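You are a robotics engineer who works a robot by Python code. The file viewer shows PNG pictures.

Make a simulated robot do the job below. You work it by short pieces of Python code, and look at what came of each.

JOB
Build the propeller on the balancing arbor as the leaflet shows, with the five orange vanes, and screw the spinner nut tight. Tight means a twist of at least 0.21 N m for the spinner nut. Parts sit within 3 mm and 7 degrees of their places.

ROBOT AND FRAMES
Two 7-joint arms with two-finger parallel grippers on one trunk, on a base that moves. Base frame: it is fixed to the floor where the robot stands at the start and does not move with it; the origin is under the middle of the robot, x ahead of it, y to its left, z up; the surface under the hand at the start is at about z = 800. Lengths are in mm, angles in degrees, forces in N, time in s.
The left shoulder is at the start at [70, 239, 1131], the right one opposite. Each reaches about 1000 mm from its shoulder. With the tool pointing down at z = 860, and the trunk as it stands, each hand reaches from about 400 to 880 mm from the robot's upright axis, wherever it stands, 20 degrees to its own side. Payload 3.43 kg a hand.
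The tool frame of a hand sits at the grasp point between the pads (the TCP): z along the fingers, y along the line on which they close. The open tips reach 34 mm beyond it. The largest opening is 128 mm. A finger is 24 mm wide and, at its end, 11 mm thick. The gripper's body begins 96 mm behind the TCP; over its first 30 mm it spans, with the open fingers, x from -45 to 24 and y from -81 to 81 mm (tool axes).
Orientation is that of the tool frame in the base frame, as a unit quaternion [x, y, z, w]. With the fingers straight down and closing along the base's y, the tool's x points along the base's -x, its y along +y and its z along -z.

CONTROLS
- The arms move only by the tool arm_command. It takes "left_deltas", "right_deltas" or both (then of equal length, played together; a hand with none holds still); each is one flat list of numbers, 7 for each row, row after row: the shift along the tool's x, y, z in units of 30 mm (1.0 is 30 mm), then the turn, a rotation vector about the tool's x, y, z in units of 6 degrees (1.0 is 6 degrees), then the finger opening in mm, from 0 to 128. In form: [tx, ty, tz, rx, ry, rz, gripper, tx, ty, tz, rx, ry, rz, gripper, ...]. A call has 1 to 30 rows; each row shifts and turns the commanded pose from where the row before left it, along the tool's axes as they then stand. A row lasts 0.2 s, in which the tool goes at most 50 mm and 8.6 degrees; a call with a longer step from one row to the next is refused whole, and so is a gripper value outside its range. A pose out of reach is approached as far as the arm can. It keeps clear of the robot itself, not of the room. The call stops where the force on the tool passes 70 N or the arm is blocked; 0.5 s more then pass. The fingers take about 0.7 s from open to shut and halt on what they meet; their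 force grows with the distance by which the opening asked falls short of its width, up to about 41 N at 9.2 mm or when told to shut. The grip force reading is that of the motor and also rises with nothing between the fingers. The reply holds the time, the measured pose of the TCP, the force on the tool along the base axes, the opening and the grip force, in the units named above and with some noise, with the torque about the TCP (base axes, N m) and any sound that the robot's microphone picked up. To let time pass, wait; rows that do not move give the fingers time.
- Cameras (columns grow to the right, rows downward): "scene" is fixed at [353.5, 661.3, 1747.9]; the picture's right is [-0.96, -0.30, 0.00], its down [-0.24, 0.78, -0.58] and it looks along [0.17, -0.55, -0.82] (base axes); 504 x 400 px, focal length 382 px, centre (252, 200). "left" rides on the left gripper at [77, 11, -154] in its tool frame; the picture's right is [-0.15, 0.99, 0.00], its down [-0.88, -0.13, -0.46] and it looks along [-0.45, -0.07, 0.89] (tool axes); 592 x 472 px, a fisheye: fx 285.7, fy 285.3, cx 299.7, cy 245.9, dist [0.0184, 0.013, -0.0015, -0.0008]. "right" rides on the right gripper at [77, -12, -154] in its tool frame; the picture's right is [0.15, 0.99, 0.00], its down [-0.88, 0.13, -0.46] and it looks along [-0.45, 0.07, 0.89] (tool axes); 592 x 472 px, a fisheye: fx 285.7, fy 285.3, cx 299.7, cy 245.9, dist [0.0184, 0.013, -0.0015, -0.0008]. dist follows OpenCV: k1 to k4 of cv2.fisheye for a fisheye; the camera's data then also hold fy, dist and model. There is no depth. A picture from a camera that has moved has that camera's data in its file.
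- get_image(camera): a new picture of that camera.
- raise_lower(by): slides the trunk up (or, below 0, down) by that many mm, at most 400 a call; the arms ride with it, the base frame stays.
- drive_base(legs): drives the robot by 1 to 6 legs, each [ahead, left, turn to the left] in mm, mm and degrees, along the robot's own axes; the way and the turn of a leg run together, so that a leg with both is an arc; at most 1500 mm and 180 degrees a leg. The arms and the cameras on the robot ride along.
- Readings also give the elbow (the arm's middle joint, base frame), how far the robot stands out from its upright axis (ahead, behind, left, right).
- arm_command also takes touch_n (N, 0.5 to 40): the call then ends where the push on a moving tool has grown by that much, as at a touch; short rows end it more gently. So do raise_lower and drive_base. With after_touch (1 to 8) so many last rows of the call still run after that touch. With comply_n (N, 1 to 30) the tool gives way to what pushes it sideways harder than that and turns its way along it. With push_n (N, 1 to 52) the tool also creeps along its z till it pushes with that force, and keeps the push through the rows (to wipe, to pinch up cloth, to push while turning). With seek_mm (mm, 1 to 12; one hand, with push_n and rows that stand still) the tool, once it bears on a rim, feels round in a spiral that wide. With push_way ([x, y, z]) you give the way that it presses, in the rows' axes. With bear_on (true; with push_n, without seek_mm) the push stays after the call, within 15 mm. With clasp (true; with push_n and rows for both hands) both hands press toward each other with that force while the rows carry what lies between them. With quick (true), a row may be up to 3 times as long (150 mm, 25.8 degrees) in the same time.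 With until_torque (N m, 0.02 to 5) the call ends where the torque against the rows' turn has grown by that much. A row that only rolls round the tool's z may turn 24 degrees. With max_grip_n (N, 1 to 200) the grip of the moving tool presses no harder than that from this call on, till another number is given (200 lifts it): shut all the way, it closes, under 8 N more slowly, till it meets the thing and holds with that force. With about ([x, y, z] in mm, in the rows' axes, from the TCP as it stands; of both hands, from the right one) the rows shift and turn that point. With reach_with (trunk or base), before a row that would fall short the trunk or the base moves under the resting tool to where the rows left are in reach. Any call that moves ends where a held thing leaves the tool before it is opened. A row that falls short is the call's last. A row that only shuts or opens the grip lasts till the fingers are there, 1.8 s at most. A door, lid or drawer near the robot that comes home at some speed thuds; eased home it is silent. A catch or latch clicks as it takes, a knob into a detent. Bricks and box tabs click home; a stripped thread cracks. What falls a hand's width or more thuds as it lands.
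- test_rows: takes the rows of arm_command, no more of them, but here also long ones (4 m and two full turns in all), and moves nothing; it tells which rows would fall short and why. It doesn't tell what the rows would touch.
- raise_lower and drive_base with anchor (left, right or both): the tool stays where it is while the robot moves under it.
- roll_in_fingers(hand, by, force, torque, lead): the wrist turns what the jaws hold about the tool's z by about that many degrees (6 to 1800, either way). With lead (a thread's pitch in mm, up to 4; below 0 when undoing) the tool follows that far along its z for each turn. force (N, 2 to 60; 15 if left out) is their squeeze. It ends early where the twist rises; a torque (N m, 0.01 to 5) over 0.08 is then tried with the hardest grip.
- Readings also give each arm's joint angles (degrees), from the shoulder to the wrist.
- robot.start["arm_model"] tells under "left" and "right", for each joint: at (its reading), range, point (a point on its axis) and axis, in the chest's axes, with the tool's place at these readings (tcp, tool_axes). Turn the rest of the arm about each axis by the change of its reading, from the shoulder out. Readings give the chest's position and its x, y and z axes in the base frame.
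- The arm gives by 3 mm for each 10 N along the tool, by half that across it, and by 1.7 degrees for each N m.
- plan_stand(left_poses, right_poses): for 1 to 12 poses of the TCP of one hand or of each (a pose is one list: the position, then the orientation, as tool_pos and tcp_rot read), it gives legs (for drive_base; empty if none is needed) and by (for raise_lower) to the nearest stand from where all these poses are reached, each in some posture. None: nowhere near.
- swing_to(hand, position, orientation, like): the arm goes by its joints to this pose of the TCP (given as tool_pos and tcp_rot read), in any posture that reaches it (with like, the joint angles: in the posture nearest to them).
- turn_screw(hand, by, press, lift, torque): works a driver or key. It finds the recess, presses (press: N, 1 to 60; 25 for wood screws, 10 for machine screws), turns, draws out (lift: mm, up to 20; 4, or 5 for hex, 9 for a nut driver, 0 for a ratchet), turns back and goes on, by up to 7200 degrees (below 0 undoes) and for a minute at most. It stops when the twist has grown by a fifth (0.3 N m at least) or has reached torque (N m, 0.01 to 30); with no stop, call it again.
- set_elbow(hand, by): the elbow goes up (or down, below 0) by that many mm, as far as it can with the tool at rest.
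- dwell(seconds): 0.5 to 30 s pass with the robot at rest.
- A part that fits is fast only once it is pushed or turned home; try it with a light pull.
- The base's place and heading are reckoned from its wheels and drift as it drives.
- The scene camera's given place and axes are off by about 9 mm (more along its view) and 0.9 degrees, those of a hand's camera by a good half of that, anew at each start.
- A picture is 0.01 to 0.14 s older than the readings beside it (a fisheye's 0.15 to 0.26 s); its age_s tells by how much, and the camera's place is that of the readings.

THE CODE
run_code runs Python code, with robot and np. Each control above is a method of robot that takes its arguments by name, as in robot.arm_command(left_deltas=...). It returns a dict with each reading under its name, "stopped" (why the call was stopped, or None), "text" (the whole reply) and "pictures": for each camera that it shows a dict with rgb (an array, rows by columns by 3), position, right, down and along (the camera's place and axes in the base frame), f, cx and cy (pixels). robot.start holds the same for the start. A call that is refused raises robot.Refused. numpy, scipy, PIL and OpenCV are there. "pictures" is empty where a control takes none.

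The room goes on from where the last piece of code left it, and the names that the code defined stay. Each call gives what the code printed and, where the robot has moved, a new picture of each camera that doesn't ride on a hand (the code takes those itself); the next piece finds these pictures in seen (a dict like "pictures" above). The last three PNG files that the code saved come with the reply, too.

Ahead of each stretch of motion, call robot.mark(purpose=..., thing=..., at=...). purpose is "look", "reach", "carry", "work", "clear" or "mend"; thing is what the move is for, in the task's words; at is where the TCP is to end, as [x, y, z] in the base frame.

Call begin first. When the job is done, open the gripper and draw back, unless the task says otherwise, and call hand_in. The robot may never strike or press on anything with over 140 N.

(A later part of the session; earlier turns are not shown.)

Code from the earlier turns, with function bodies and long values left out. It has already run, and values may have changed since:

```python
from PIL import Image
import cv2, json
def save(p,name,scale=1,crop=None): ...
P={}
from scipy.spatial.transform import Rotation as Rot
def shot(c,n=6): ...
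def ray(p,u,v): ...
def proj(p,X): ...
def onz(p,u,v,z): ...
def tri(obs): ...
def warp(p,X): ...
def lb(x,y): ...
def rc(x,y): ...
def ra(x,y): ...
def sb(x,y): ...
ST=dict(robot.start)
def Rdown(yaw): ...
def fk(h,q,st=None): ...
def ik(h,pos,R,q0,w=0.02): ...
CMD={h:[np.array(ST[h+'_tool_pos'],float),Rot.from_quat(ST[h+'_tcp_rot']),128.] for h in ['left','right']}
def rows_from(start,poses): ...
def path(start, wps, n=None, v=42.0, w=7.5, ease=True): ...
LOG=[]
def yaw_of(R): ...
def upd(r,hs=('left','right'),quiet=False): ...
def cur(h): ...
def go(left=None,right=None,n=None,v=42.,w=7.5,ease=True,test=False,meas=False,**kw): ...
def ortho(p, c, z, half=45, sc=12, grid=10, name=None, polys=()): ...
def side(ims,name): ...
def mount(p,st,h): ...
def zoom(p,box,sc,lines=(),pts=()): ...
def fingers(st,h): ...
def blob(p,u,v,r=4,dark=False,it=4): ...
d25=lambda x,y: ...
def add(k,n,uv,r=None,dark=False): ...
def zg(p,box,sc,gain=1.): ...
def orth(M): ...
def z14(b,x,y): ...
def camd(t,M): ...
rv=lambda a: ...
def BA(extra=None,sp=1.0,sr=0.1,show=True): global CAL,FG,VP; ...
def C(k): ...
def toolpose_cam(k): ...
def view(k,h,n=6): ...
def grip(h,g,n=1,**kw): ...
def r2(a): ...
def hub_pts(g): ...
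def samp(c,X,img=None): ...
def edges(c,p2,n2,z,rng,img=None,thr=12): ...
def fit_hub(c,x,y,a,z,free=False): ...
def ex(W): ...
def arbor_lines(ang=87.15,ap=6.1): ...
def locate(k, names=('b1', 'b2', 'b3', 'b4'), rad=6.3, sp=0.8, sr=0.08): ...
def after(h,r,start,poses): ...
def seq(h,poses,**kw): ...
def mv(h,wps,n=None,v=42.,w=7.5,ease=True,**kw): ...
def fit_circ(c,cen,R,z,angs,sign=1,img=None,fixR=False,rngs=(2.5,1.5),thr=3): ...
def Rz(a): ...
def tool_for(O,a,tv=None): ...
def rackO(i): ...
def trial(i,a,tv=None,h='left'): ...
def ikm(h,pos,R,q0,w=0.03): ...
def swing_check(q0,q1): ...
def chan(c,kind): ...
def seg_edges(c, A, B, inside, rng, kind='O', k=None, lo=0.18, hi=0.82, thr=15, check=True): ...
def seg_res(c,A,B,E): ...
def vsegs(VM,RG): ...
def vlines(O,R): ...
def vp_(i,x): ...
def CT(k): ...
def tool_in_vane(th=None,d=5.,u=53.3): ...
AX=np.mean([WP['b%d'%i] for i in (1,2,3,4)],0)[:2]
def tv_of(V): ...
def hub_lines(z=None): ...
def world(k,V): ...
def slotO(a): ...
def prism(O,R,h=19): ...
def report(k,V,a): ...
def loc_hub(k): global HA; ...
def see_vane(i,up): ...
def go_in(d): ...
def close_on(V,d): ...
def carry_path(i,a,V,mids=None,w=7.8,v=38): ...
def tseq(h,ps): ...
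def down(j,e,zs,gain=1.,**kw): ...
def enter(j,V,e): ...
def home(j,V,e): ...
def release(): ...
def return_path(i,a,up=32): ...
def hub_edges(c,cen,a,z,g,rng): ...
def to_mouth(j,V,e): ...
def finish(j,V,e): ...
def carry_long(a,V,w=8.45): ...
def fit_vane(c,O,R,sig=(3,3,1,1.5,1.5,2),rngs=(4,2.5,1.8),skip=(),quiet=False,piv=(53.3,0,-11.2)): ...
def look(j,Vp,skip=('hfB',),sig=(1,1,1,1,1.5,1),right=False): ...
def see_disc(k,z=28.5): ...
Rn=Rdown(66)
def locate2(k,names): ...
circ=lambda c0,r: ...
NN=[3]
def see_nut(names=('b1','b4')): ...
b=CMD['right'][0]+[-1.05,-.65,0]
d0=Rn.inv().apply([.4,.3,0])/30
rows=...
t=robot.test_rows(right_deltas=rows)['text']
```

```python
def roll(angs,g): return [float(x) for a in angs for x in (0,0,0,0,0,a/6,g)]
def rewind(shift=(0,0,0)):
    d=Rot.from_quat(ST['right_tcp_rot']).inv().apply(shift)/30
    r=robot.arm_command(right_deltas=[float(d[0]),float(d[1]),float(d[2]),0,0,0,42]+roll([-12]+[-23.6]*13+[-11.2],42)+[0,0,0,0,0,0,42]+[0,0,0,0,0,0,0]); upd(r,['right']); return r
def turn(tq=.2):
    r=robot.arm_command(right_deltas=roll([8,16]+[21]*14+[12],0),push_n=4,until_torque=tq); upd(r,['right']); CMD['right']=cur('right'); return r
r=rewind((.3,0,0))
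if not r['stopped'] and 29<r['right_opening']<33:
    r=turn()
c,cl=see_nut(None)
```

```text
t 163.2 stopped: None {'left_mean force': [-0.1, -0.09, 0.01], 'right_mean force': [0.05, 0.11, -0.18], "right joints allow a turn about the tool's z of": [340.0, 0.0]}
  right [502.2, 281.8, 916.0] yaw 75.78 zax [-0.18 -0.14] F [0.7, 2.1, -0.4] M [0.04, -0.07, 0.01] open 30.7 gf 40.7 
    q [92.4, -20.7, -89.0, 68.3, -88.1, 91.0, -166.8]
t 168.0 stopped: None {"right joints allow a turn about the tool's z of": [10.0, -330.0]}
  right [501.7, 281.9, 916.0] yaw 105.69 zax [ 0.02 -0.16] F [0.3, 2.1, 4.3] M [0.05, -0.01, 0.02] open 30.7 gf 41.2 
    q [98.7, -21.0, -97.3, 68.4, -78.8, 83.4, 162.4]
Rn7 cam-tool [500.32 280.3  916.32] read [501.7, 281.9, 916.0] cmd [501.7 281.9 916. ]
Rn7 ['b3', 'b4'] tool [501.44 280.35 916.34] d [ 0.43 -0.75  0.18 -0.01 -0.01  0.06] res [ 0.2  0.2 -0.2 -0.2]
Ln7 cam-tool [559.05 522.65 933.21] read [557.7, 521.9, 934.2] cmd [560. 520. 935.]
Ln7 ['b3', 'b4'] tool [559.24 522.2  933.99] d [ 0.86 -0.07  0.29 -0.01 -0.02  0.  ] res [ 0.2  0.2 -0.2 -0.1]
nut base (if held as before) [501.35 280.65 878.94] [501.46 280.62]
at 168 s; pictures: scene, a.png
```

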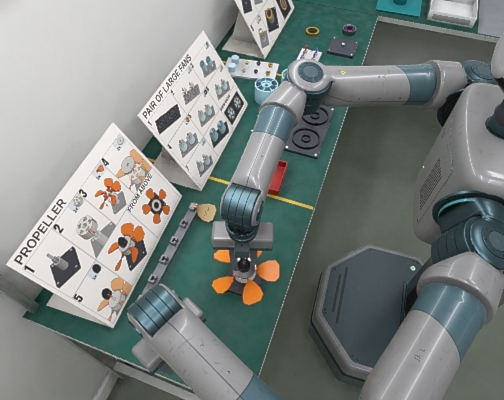

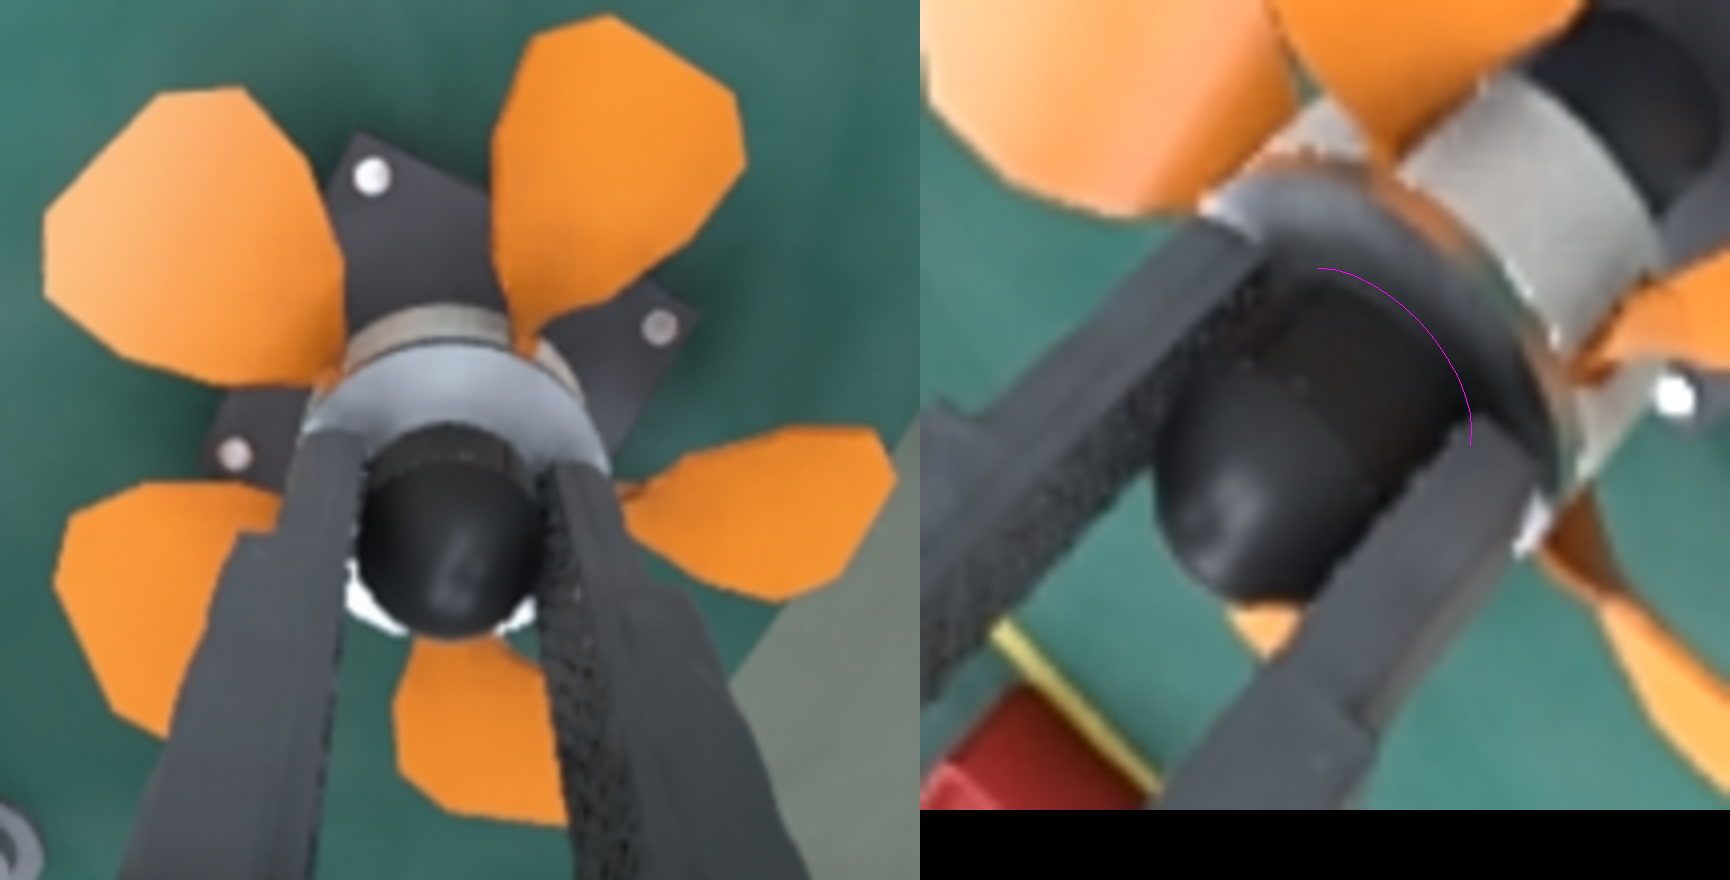

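```python
def nut_h(kl):
    c=C(kl); zs=np.arange(905,945,.1); out=[]
    for dx in (-2,-1,0,1,2):
        v=samp(c,np.c_[np.full(len(zs),AX[0]+dx),np.full(len(zs),AX[1]),zs][None],np.ascontiguousarray(c['rgb'][...,1]-c['rgb'][...,0]))[0]
        g=np.gradient(cv2.GaussianBlur(v[None],(15,1),3)[0]); w=np.clip(g-.4*g.max(),0,None); out.append((w*zs).sum()/w.sum())
    return np.median(out)
h0=nut_h('Ln5'); print([round(nut_h(k)-h0+883.9,2) for k in ['Ln5','Ln6','Ln7']])
for up in (4.3,2.3):
    r=rewind((0,0.2,up))
    if r['stopped'] or not 29<r['right_opening']<33: break
    r=turn(.15); c,cl=see_nut(None); print('nut base z',nut_h('Ln%d'%(NN[0]-1))-h0+883.9)
    if r['stopped']: break
```

```text
[np.float64(883.9), np.float64(882.79), np.float64(881.7)]
t 172.2 stopped: None {'left_mean force': [-0.26, -0.18, 0.33], 'right_mean force': [-0.25, -0.12, 0.2], "right joints allow a turn about the tool's z of": [340.0, 0.0]}
  right [500.6, 281.8, 918.5] yaw 76.03 zax [-0.27 -0.21] F [-0.9, 0.1, 0.5] M [0.02, -0.13, 0.02] open 30.7 gf 40.7 
    q [93.1, -20.6, -89.5, 68.3, -87.2, 90.5, -167.1]
t 177.0 stopped: None {"right joints allow a turn about the tool's z of": [10.0, -330.0]}
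  right [502.2, 280.9, 917.8] yaw 105.69 zax [-0.14 -0.18] F [-0.1, -1.1, 4.0] M [0.01, 0.03, 0.02] open 30.7 gf 41.3 
    q [100.9, -21.3, -99.9, 68.2, -75.4, 81.2, 161.8]
Rn8 cam-tool [501.08 278.12 917.45] read [502.2, 280.9, 917.8] cmd [502.2 280.9 917.8]
Rn8 ['b3', 'b4'] tool [501.75 279.88 918.25] d [ 0.11  0.37  0.63  0.01 -0.01  0.06] res [ 0.2  0.2 -0.2 -0.2]
Ln8 cam-tool [559.04 522.38 933.4 ] read [557.7, 521.6, 934.4] cmd [560. 520. 935.]
Ln8 ['b3', 'b4'] tool [559.17 522.04 934.09] d [ 0.79  0.05  0.19 -0.01 -0.02  0.  ] res [ 0.2  0.2 -0.2 -0.1]
nut base (if held as before) [501.6  280.17 880.85] [501.46 280.62]
nut base z 880.5984586996258
t 181.5 stopped: None {'left_mean force': [0.21, -0.01, -0.06], 'right_mean force': [-0.22, -0.93, 0.34], "right joints allow a turn about the tool's z of": [340.0, 0.0]}
  right [501.5, 280.5, 919.3] yaw 75.87 zax [ 0.07 -0.09] F [-0.9, -2.4, -0.3] M [0.0, 0.0, 0.02] open 30.7 gf 40.9 
    q [93.4, -20.7, -90.0, 68.4, -86.9, 90.0, -166.9]
t 186.3 stopped: None {"right joints allow a turn about the tool's z of": [10.0, -330.0]}
  right [501.3, 280.6, 917.4] yaw 105.85 zax [ 0.02 -0.16] F [0.7, 0.0, 6.1] M [0.04, 0.0, 0.01] open 30.7 gf 40.3 
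    q [101.9, -21.5, -101.2, 68.3, -74.0, 79.9, 161.5]
Rn9 cam-tool [501.01 278.18 916.97] read [501.3, 280.6, 917.4] cmd [501.3 280.6 917.4]
Rn9 ['b3', 'b4'] tool [501.54 279.87 917.9 ] d [ 0.39  0.48  0.71  0.02 -0.01  0.03] res [ 0.   0.2 -0.1 -0.1]
Ln9 cam-tool [559.04 522.47 933.3 ] read [557.7, 521.7, 934.3] cmd [560. 520. 935.]
Ln9 ['b3', 'b4'] tool [559.08 521.83 934.24] d [ 0.71 -0.25  0.44 -0.02 -0.01 -0.01] res [ 0.2  0.2 -0.2 -0.2]
nut base (if held as before) [501.48 280.18 880.49] [501.46 280.62]
nut base z 879.4023244293394
at 186 s; pictures: scene, a.png
```

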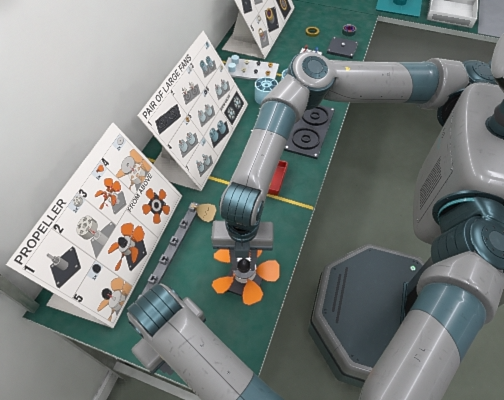

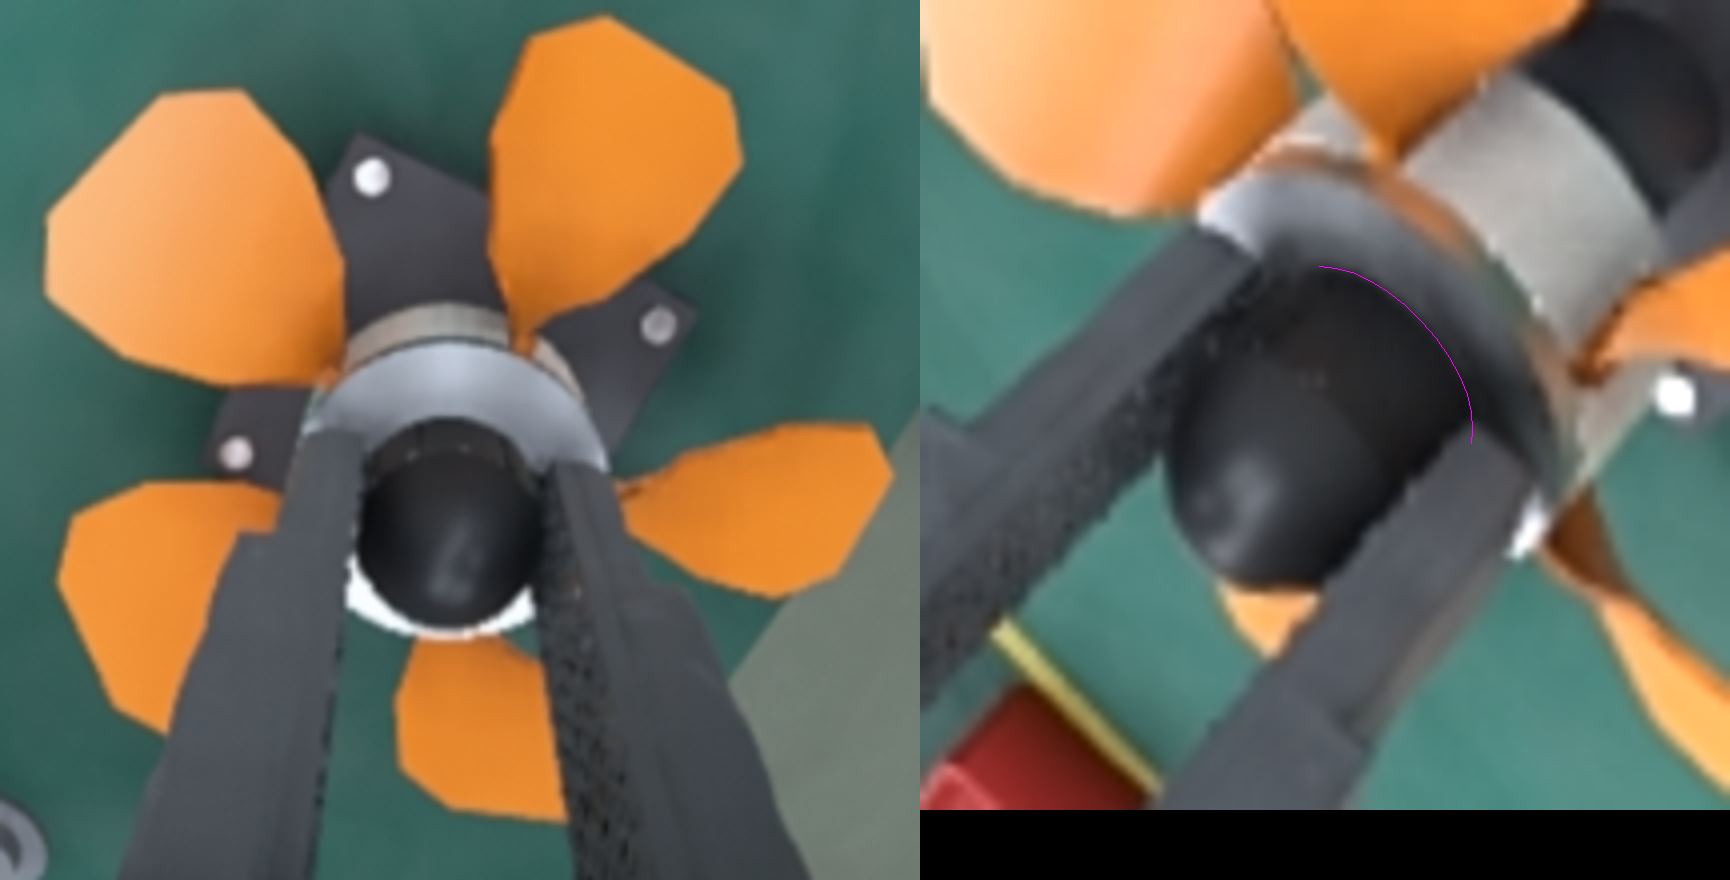

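```python
r=rewind((0,0,1.2))
if not r['stopped'] and 29<r['right_opening']<33:
    r=robot.arm_command(right_deltas=roll([8,16]+[21]*10+[16]*2+[13]*4+[12],0),push_n=4,until_torque=.12); upd(r,['right']); CMD['right']=cur('right')
c,cl=see_nut(None); print('nut base z',nut_h('Ln%d'%(NN[0]-1))-h0+883.9)
```

```text
t 190.5 stopped: None {'left_mean force': [0.01, -0.11, 0.34], 'right_mean force': [-0.31, -0.64, 0.03], "right joints allow a turn about the tool's z of": [340.0, 0.0]}
  right [501.1, 280.5, 917.0] yaw 76.03 zax [-0.09 -0.07] F [-1.5, -2.8, 1.1] M [0.06, -0.07, 0.0] open 30.7 gf 41.4 
    q [93.4, -20.6, -90.3, 68.5, -86.7, 89.6, -167.0]
t 193.1 stopped: stopped in row 9 (right hand): the torque grew by the amount asked; the commanded pose is now the measured one {"right joints allow a turn about the tool's z of": [200.0, -140.0], 'stopped in row 9 (right hand)': 'the torque grew by the amount asked; the commanded pose is now the measured one'}
  right [501.4, 282.4, 917.0] yaw -60.77 zax [-0.06 -0.1 ] F [-1.2, 0.6, 0.6] M [0.0, -0.11, -0.25] open 30.7 gf 41.3 
    q [95.6, -20.7, -93.2, 68.3, -83.3, 87.0, -30.5]
Rn10 cam-tool [500.31 281.83 915.88] read [501.4, 282.4, 917.0] cmd [501.4 282.4 917. ]
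no bolts
Ln10 cam-tool [559.14 522.54 933.31] read [557.8, 521.8, 934.3] cmd [560. 520. 935.]
Ln10 ['b3', 'b4'] tool [559.12 522.2  933.96] d [ 0.65  0.03  0.15 -0.   -0.01 -0.01] res [ 0.2  0.2 -0.2 -0.2]
nut base (if held as before) [500.99 281.69 879.04] [501.46 280.62]
nut base z 879.6596289317296
at 193 s; pictures: scene, a.png
```

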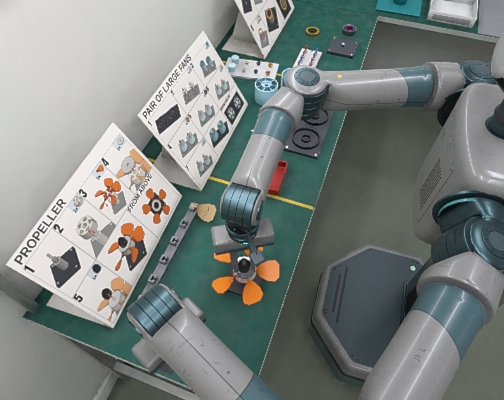

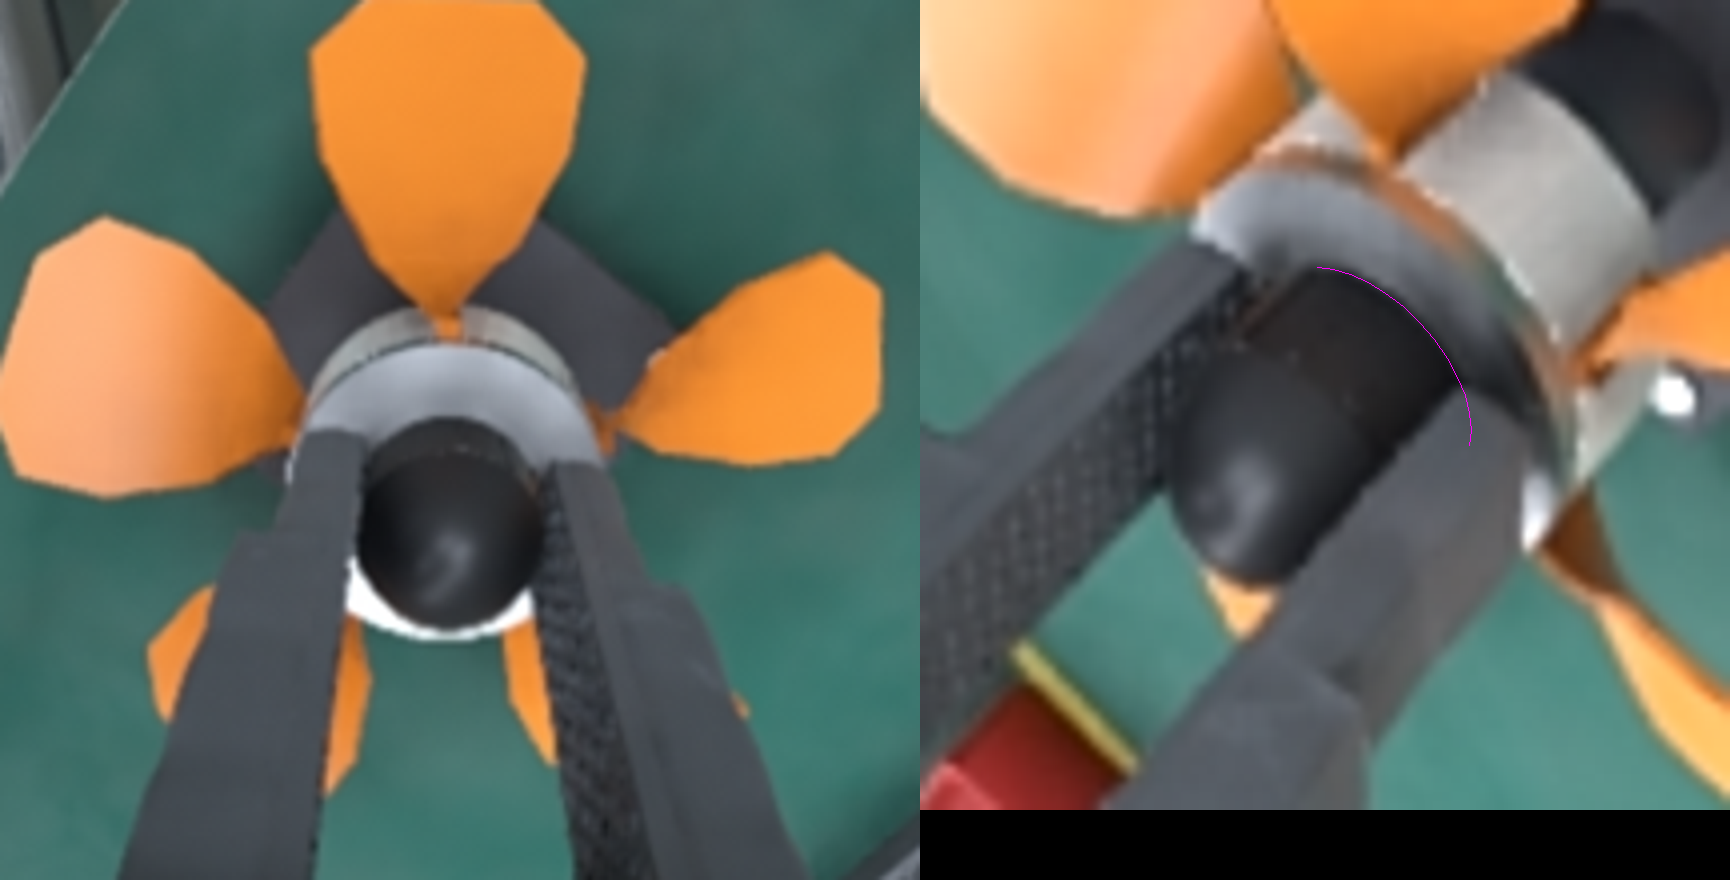

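```python
print(r['text'][-400:])
for i in range(4):
    r=robot.arm_command(right_deltas=roll([1,1,1] if i==0 else [1.5,1.5,1],0),until_torque=.62 if i==0 else .25); upd(r,['right']); CMD['right']=cur('right')
    if r['stopped'] or r['right_moment'][2]>=.3: break
```

```text
turn about the tool's z of: [200.0, -140.0]
trunk travel left (down, up): [-613.0, 327.0]
robot x, y, heading: [1.0, -0.7, 0.0]
stands out: [611.0, 299.0, 711.0, 313.0]
chest position: [4.4, 2.0, 1132.0]
chest axes: [[1.0, -0.0001, -0.0037], [0.0001, 1.0, -0.0031], [0.0037, 0.0031, 1.0]]
stopped in row 9 (right hand): the torque grew by the amount asked; the commanded pose is now the measured one
t 194.1 stopped: None {"right joints allow a turn about the tool's z of": [200.0, -140.0]}
  right [501.4, 282.4, 917.0] yaw -62.42 zax [0. 0.] F [-1.6, 0.6, 0.2] M [0.06, -0.05, 0.27] open 30.7 gf 40.6 
    q [95.6, -20.7, -93.2, 68.3, -83.3, 87.0, -28.9]
t 195.0 stopped: None {"right joints allow a turn about the tool's z of": [200.0, -140.0]}
  right [501.4, 282.4, 917.0] yaw -66.59 zax [-0.06 -0.1 ] F [2.4, 2.9, -0.1] M [0.0, -0.02, 0.33] open 30.7 gf 41.3 
    q [95.8, -20.7, -93.4, 68.5, -83.2, 86.8, -24.5]
at 195 s; pictures: scene
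```

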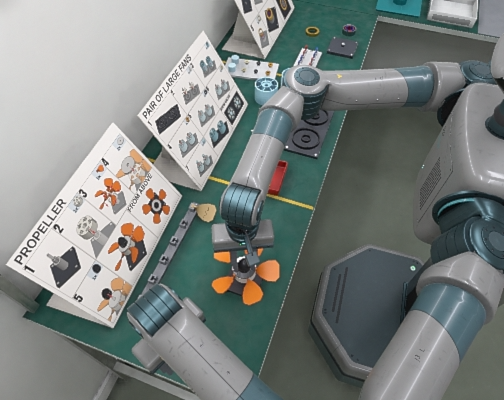

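```python
r=robot.dwell(seconds=0.5); upd(r,['right'])
if r['right_moment'][2]>=.26:
    CMD['right']=cur('right'); b,R_,_=CMD['right']
    ps=[(b,R_,50),(b+[0,0,8],R_,56),(b+[0,0,30],R_,62)]; ps+=path(ps[-1],[(b+[-2,-20,85],Rdown(-62),75),([485,70,1020],Rdown(-25),90)],v=40)
    if tseq('right',ps):
        robot.mark(purpose='clear',thing='spinner nut',at=[485,70,1020])
        r=seq('right',ps)
        view('Rf','right'); cr=locate('Rf'); view('Lf','left'); cl=locate('Lf')
        ims=[]
        for c in (cr,cl):
            u,v=proj(c,np.r_[AX,870]).astype(int)
            L=[l for j in range(5) for l in vlines(np.r_[AX+r2(123.05+72*j)@[15.5,0],872.3],Rz(123.05+72*j))[:7]]+[circ(np.r_[AX,877.7],28.7)]
            ims.append(zoom(c,(u-85,v-85,u+85,v+85),5,L))
        side(ims,'a.png'); print('nut base z',nut_h('Lf')-h0+883.9)
        save(shot('scene',4),'b.png',2.5)
```

```text
t 195.5 stopped: None {'left_mean force': [0.29, 0.03, 0.1], 'right_mean force': [1.51, 1.89, 0.71]}
  right [501.4, 282.4, 917.0] yaw -66.84 zax [-0.06 -0.1 ] F [1.1, 3.4, 0.0] M [0.06, -0.17, 0.22] open 30.7 gf 41.2 
    q [95.8, -20.7, -93.4, 68.5, -83.1, 86.8, -24.3]
at 196 s; pictures: scene
```

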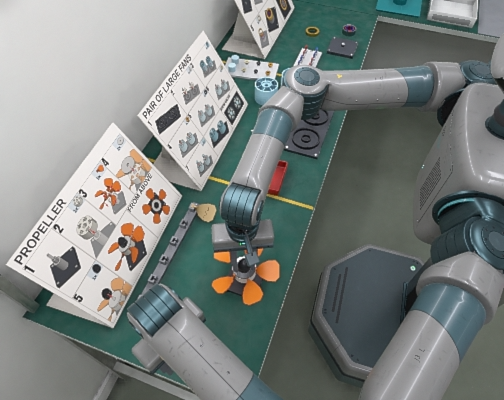

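```python
r=robot.arm_command(right_deltas=roll([1.5,2,2,1.2,.6,.4],0),until_torque=.25); upd(r,['right']); CMD['right']=cur('right')
r=robot.dwell(seconds=0.5); upd(r,['right'])
view('Rn11','right'); side([zg(P[k],(262,190,342,270),9,2.5) for k in ['Rn10','Rn11']],'a.png')
```

```text
t 197.4 stopped: None {"right joints allow a turn about the tool's z of": [190.0, -150.0]}
  right [501.3, 282.8, 917.0] yaw -74.15 zax [0.16 0.02] F [-0.1, 0.5, 0.8] M [-0.03, 0.0, 0.21] open 30.7 gf 41.8 
    q [96.0, -20.7, -93.6, 68.5, -83.0, 86.6, -16.9]
t 197.9 stopped: None {'left_mean force': [0.09, -0.01, -0.17], 'right_mean force': [-0.33, 0.48, 0.27]}
  right [501.3, 282.8, 917.0] yaw -74.47 zax [-0.09  0.07] F [0.1, -0.5, -0.1] M [-0.03, 0.11, 0.12] open 30.7 gf 40.8 
    q [95.9, -20.8, -93.6, 68.4, -83.0, 86.6, -16.9]
Rn11 cam-tool [501.02 281.43 916.82] read [501.3, 282.8, 917.0] cmd [501.3 282.8 917. ]
at 198 s; pictures: scene, a.png
```

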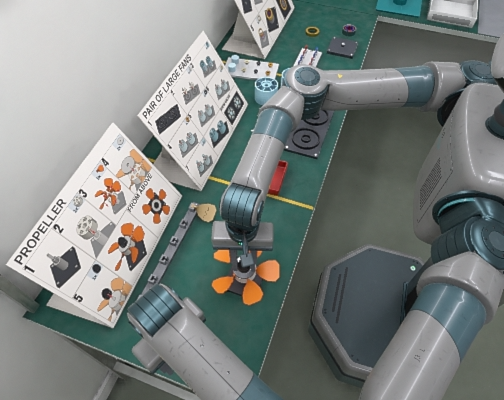

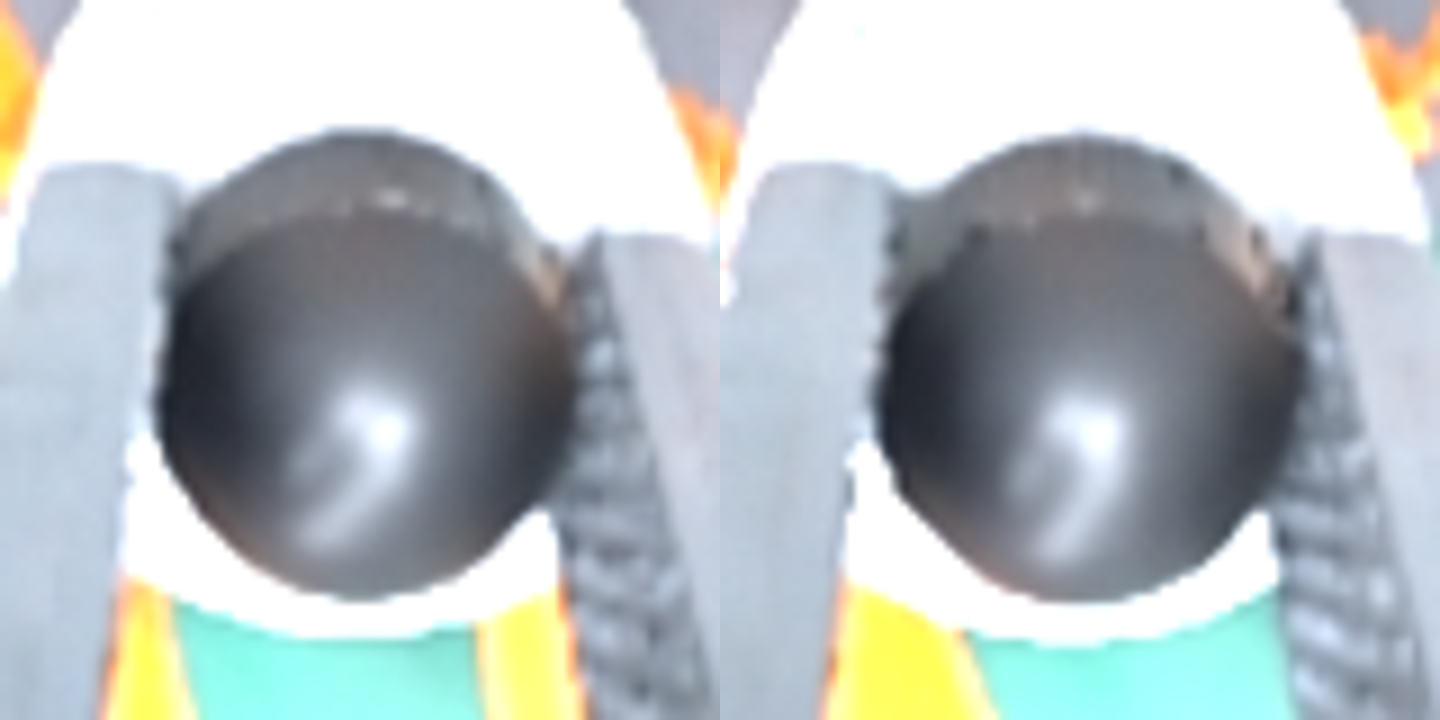

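```python
keys=set()
for l in LOG:
    for ln in l['text'].split('\n'):
        if any(w in ln.lower() for w in ('crack','sound','click','thud','heard')): print(l['t'],ln)
r=robot.arm_command(right_deltas=roll([2,2.5],0),until_torque=.45); upd(r,['right']); CMD['right']=cur('right')
view('Rn12','right')
ims=[]
for k in ['Rn10','Rn11','Rn12']:
    c=CT(k); A,Z=np.meshgrid(np.radians(np.arange(-75,75,.12)),np.arange(40,18,-.1)); X=np.stack([15.6*np.cos(A),15.6*np.sin(A),Z],-1)
    ims.append(warp(dict(c,rgb=c['rgb']*3.2),X))
Image.fromarray(np.vstack(ims)).save('a.png')
```

```text
t 198.8 stopped: None {"right joints allow a turn about the tool's z of": [180.0, -160.0]}
  right [501.6, 282.0, 917.0] yaw -78.72 zax [-0.07 -0.09] F [1.3, 0.5, 0.5] M [0.0, 0.0, 0.29] open 30.7 gf 41.0 
    q [96.0, -20.7, -93.7, 68.5, -82.7, 86.5, -12.4]
Rn12 cam-tool [502.17 280.08 917.23] read [501.6, 282.0, 917.0] cmd [501.6 282.  917. ]
at 199 s; pictures: scene, a.png
```

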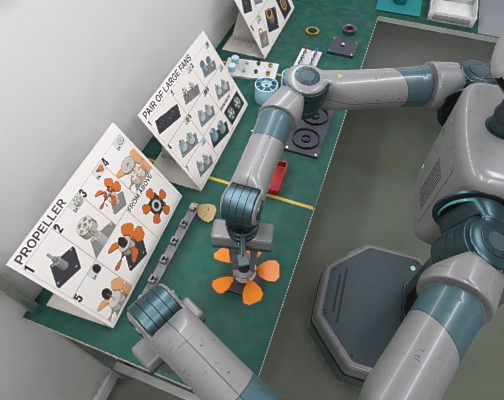

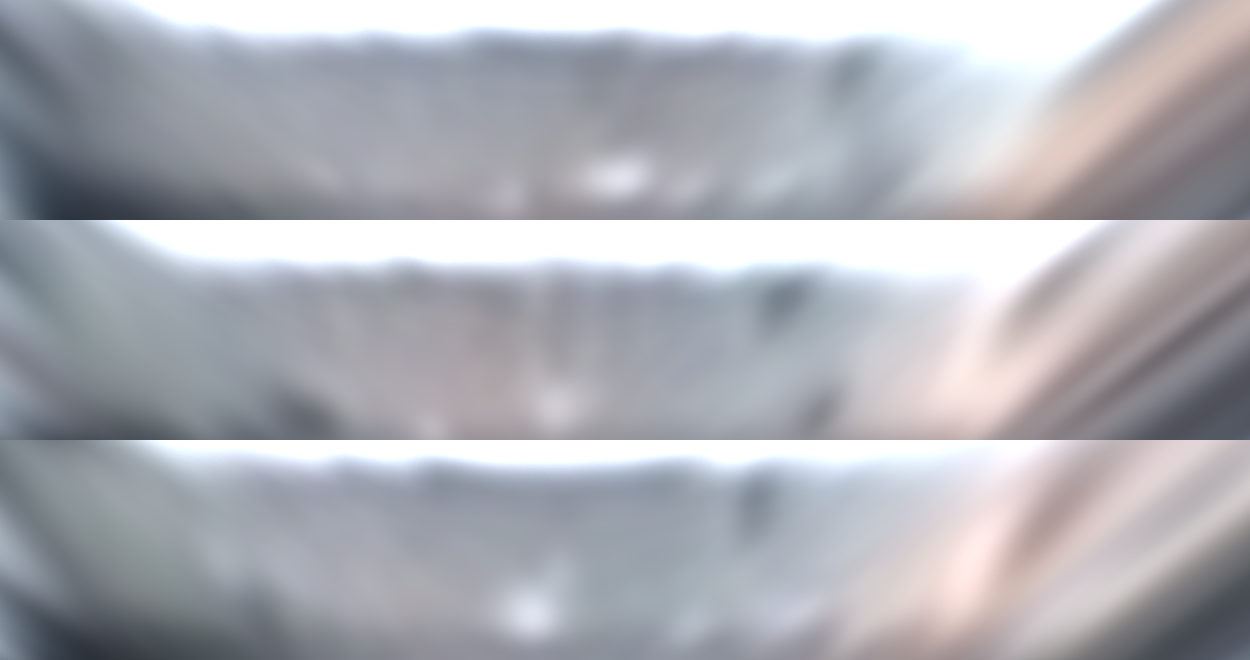

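```python
CMD['right']=cur('right'); b,R_,_=CMD['right']
ps=[(b,R_,50),(b+[0,0,8],R_,56),(b+[0,0,30],R_,62)]; ps+=path(ps[-1],[(b+[-2,-20,85],Rdown(-72),75),([485,70,1020],Rdown(-30),90)],v=40)
if tseq('right',ps):
    robot.mark(purpose='clear',thing='spinner nut',at=[485,70,1020])
    r=seq('right',ps)
    view('Rf','right'); cr=locate('Rf'); view('Lf','left'); cl=locate('Lf')
    ims=[]
    for c in (cr,cl):
        u,v=proj(c,np.r_[AX,870]).astype(int)
        L=[l for j in range(5) for l in vlines(np.r_[AX+r2(123.05+72*j)@[15.5,0],872.3],Rz(123.05+72*j))[:7]]+[circ(np.r_[AX,877.7],28.7)]
        ims.append(zoom(c,(u-85,v-85,u+85,v+85),5,L))
    side(ims,'a.png'); print('nut base z',nut_h('Lf')-h0+883.9)
    save(shot('scene',4),'b.png',2.5)
```

```text
13 every row is in reach
t 202.1 stopped: None {"right joints allow a turn about the tool's z of": [270.0, -120.0]}
  right [481.7, 71.1, 1019.9] yaw -30.74 zax [0.03 0.11] F [0.0, -0.4, -0.1] M [0.01, -0.04, 0.04] open 88.3 gf 0.1 
    q [100.8, 8.1, -82.7, 104.5, -77.7, 95.5, -51.5]
Rf cam-tool [ 482.87   70.6  1019.4 ] read [481.7, 71.1, 1019.9] cmd [ 485.   70. 1020.]
Rf ['b1', 'b2'] tool [ 482.51   72.37 1020.43] d [ 0.22  1.52  0.78  0.09 -0.01 -0.04] res [ 0.  -0.2  0.1  0.2]
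Lf cam-tool [559.12 522.71 933.21] read [557.8, 521.9, 934.1] cmd [560. 520. 935.]
Lf ['b3', 'b4'] tool [559.1  521.9  934.23] d [ 0.64 -0.4   0.58 -0.03 -0.01 -0.01] res [ 0.2  0.2 -0.2 -0.2]
nut base z 879.532933382368
at 202 s; pictures: scene, a.png, b.png
```

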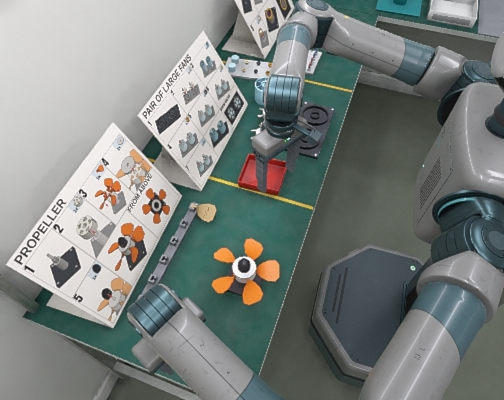

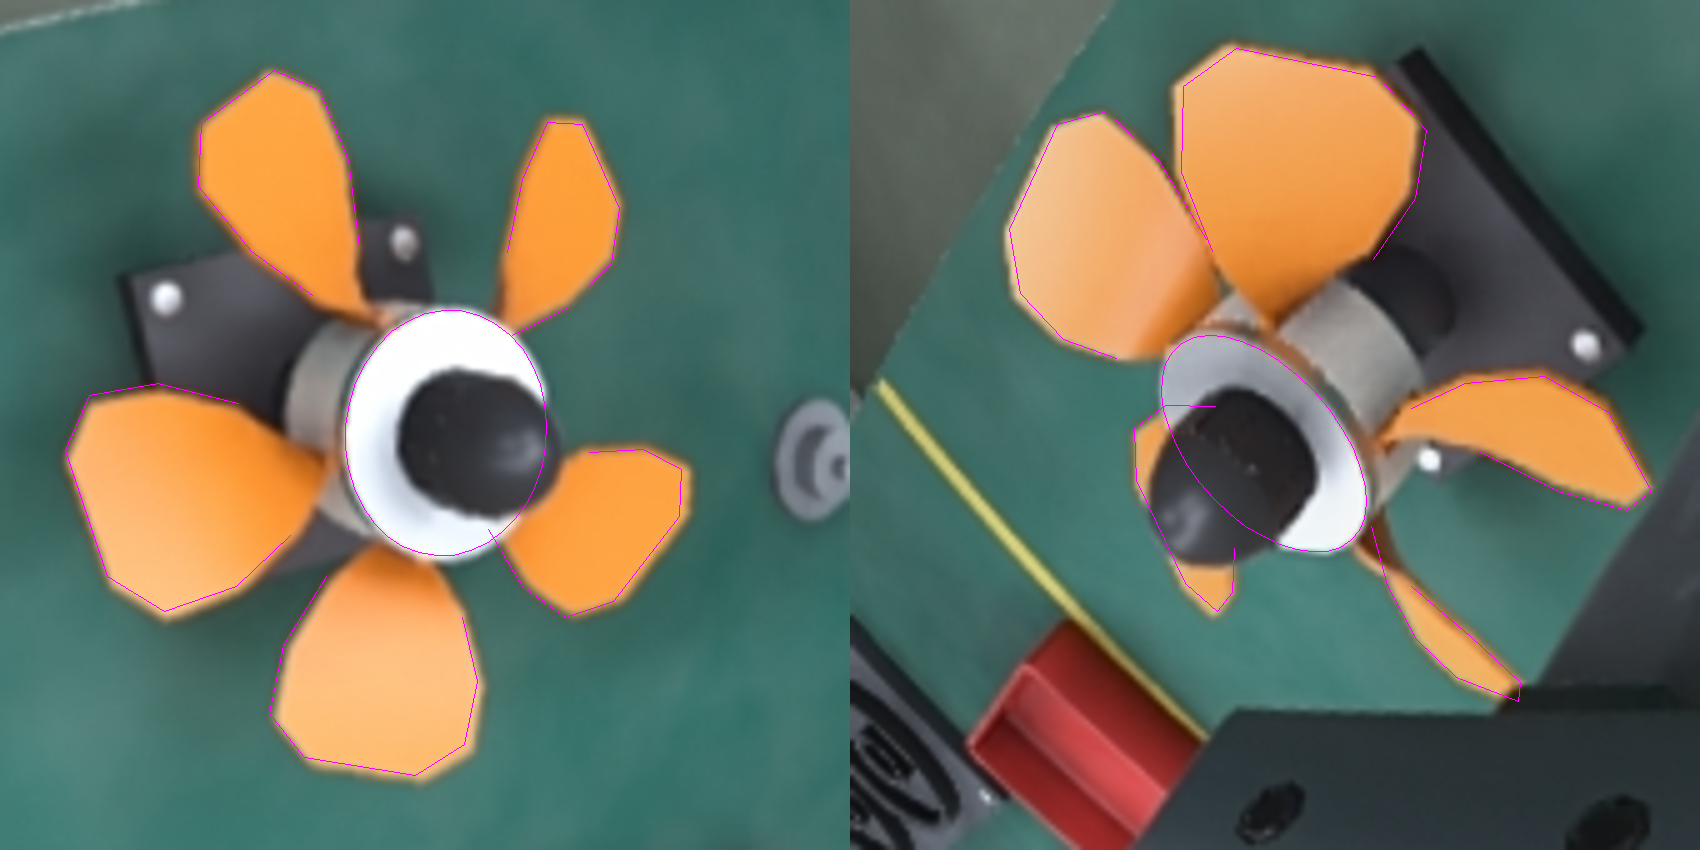

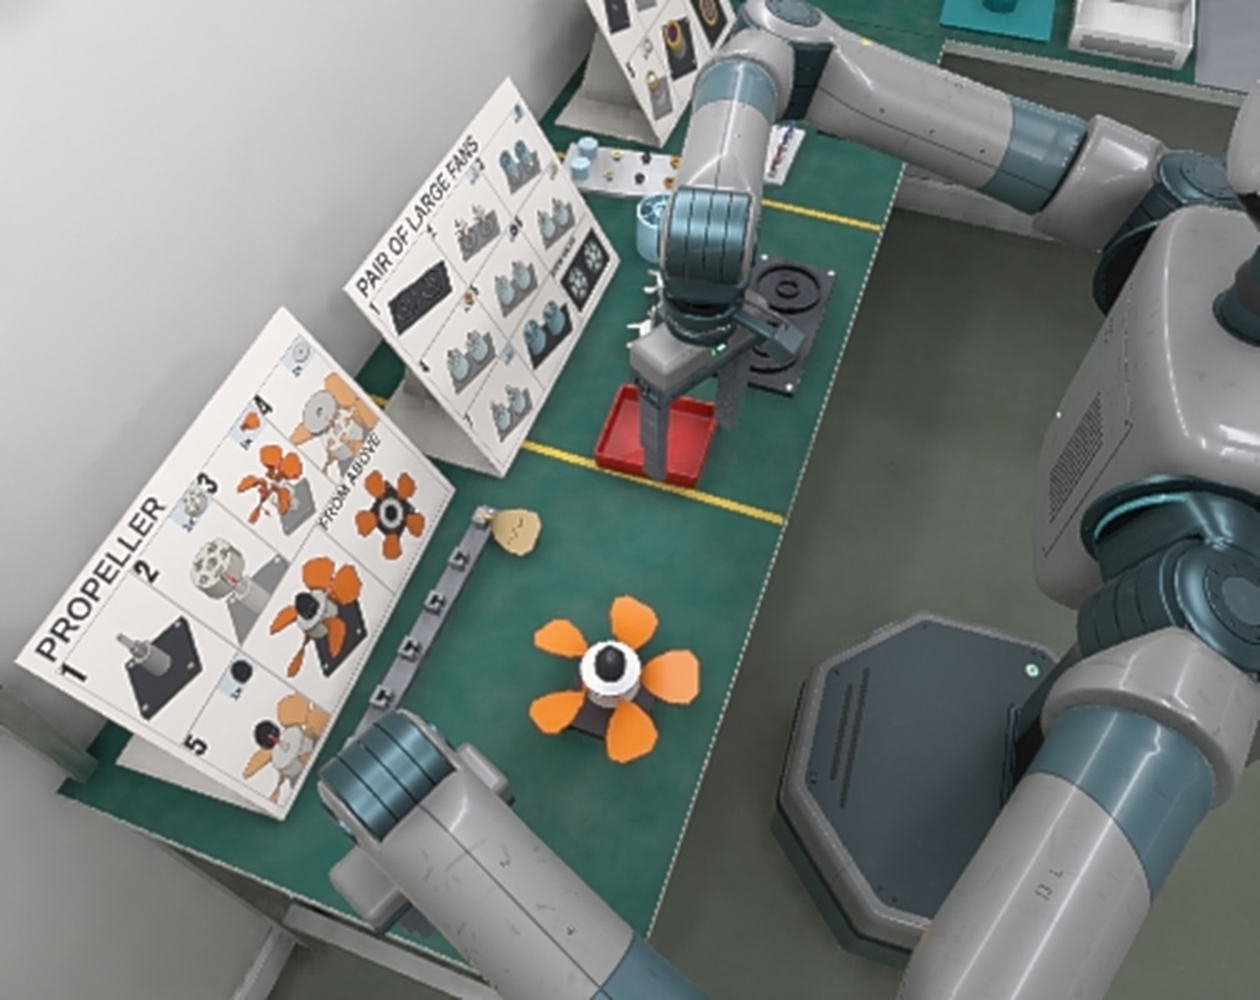

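Request:
hand_in()

```text
Handed in.
```

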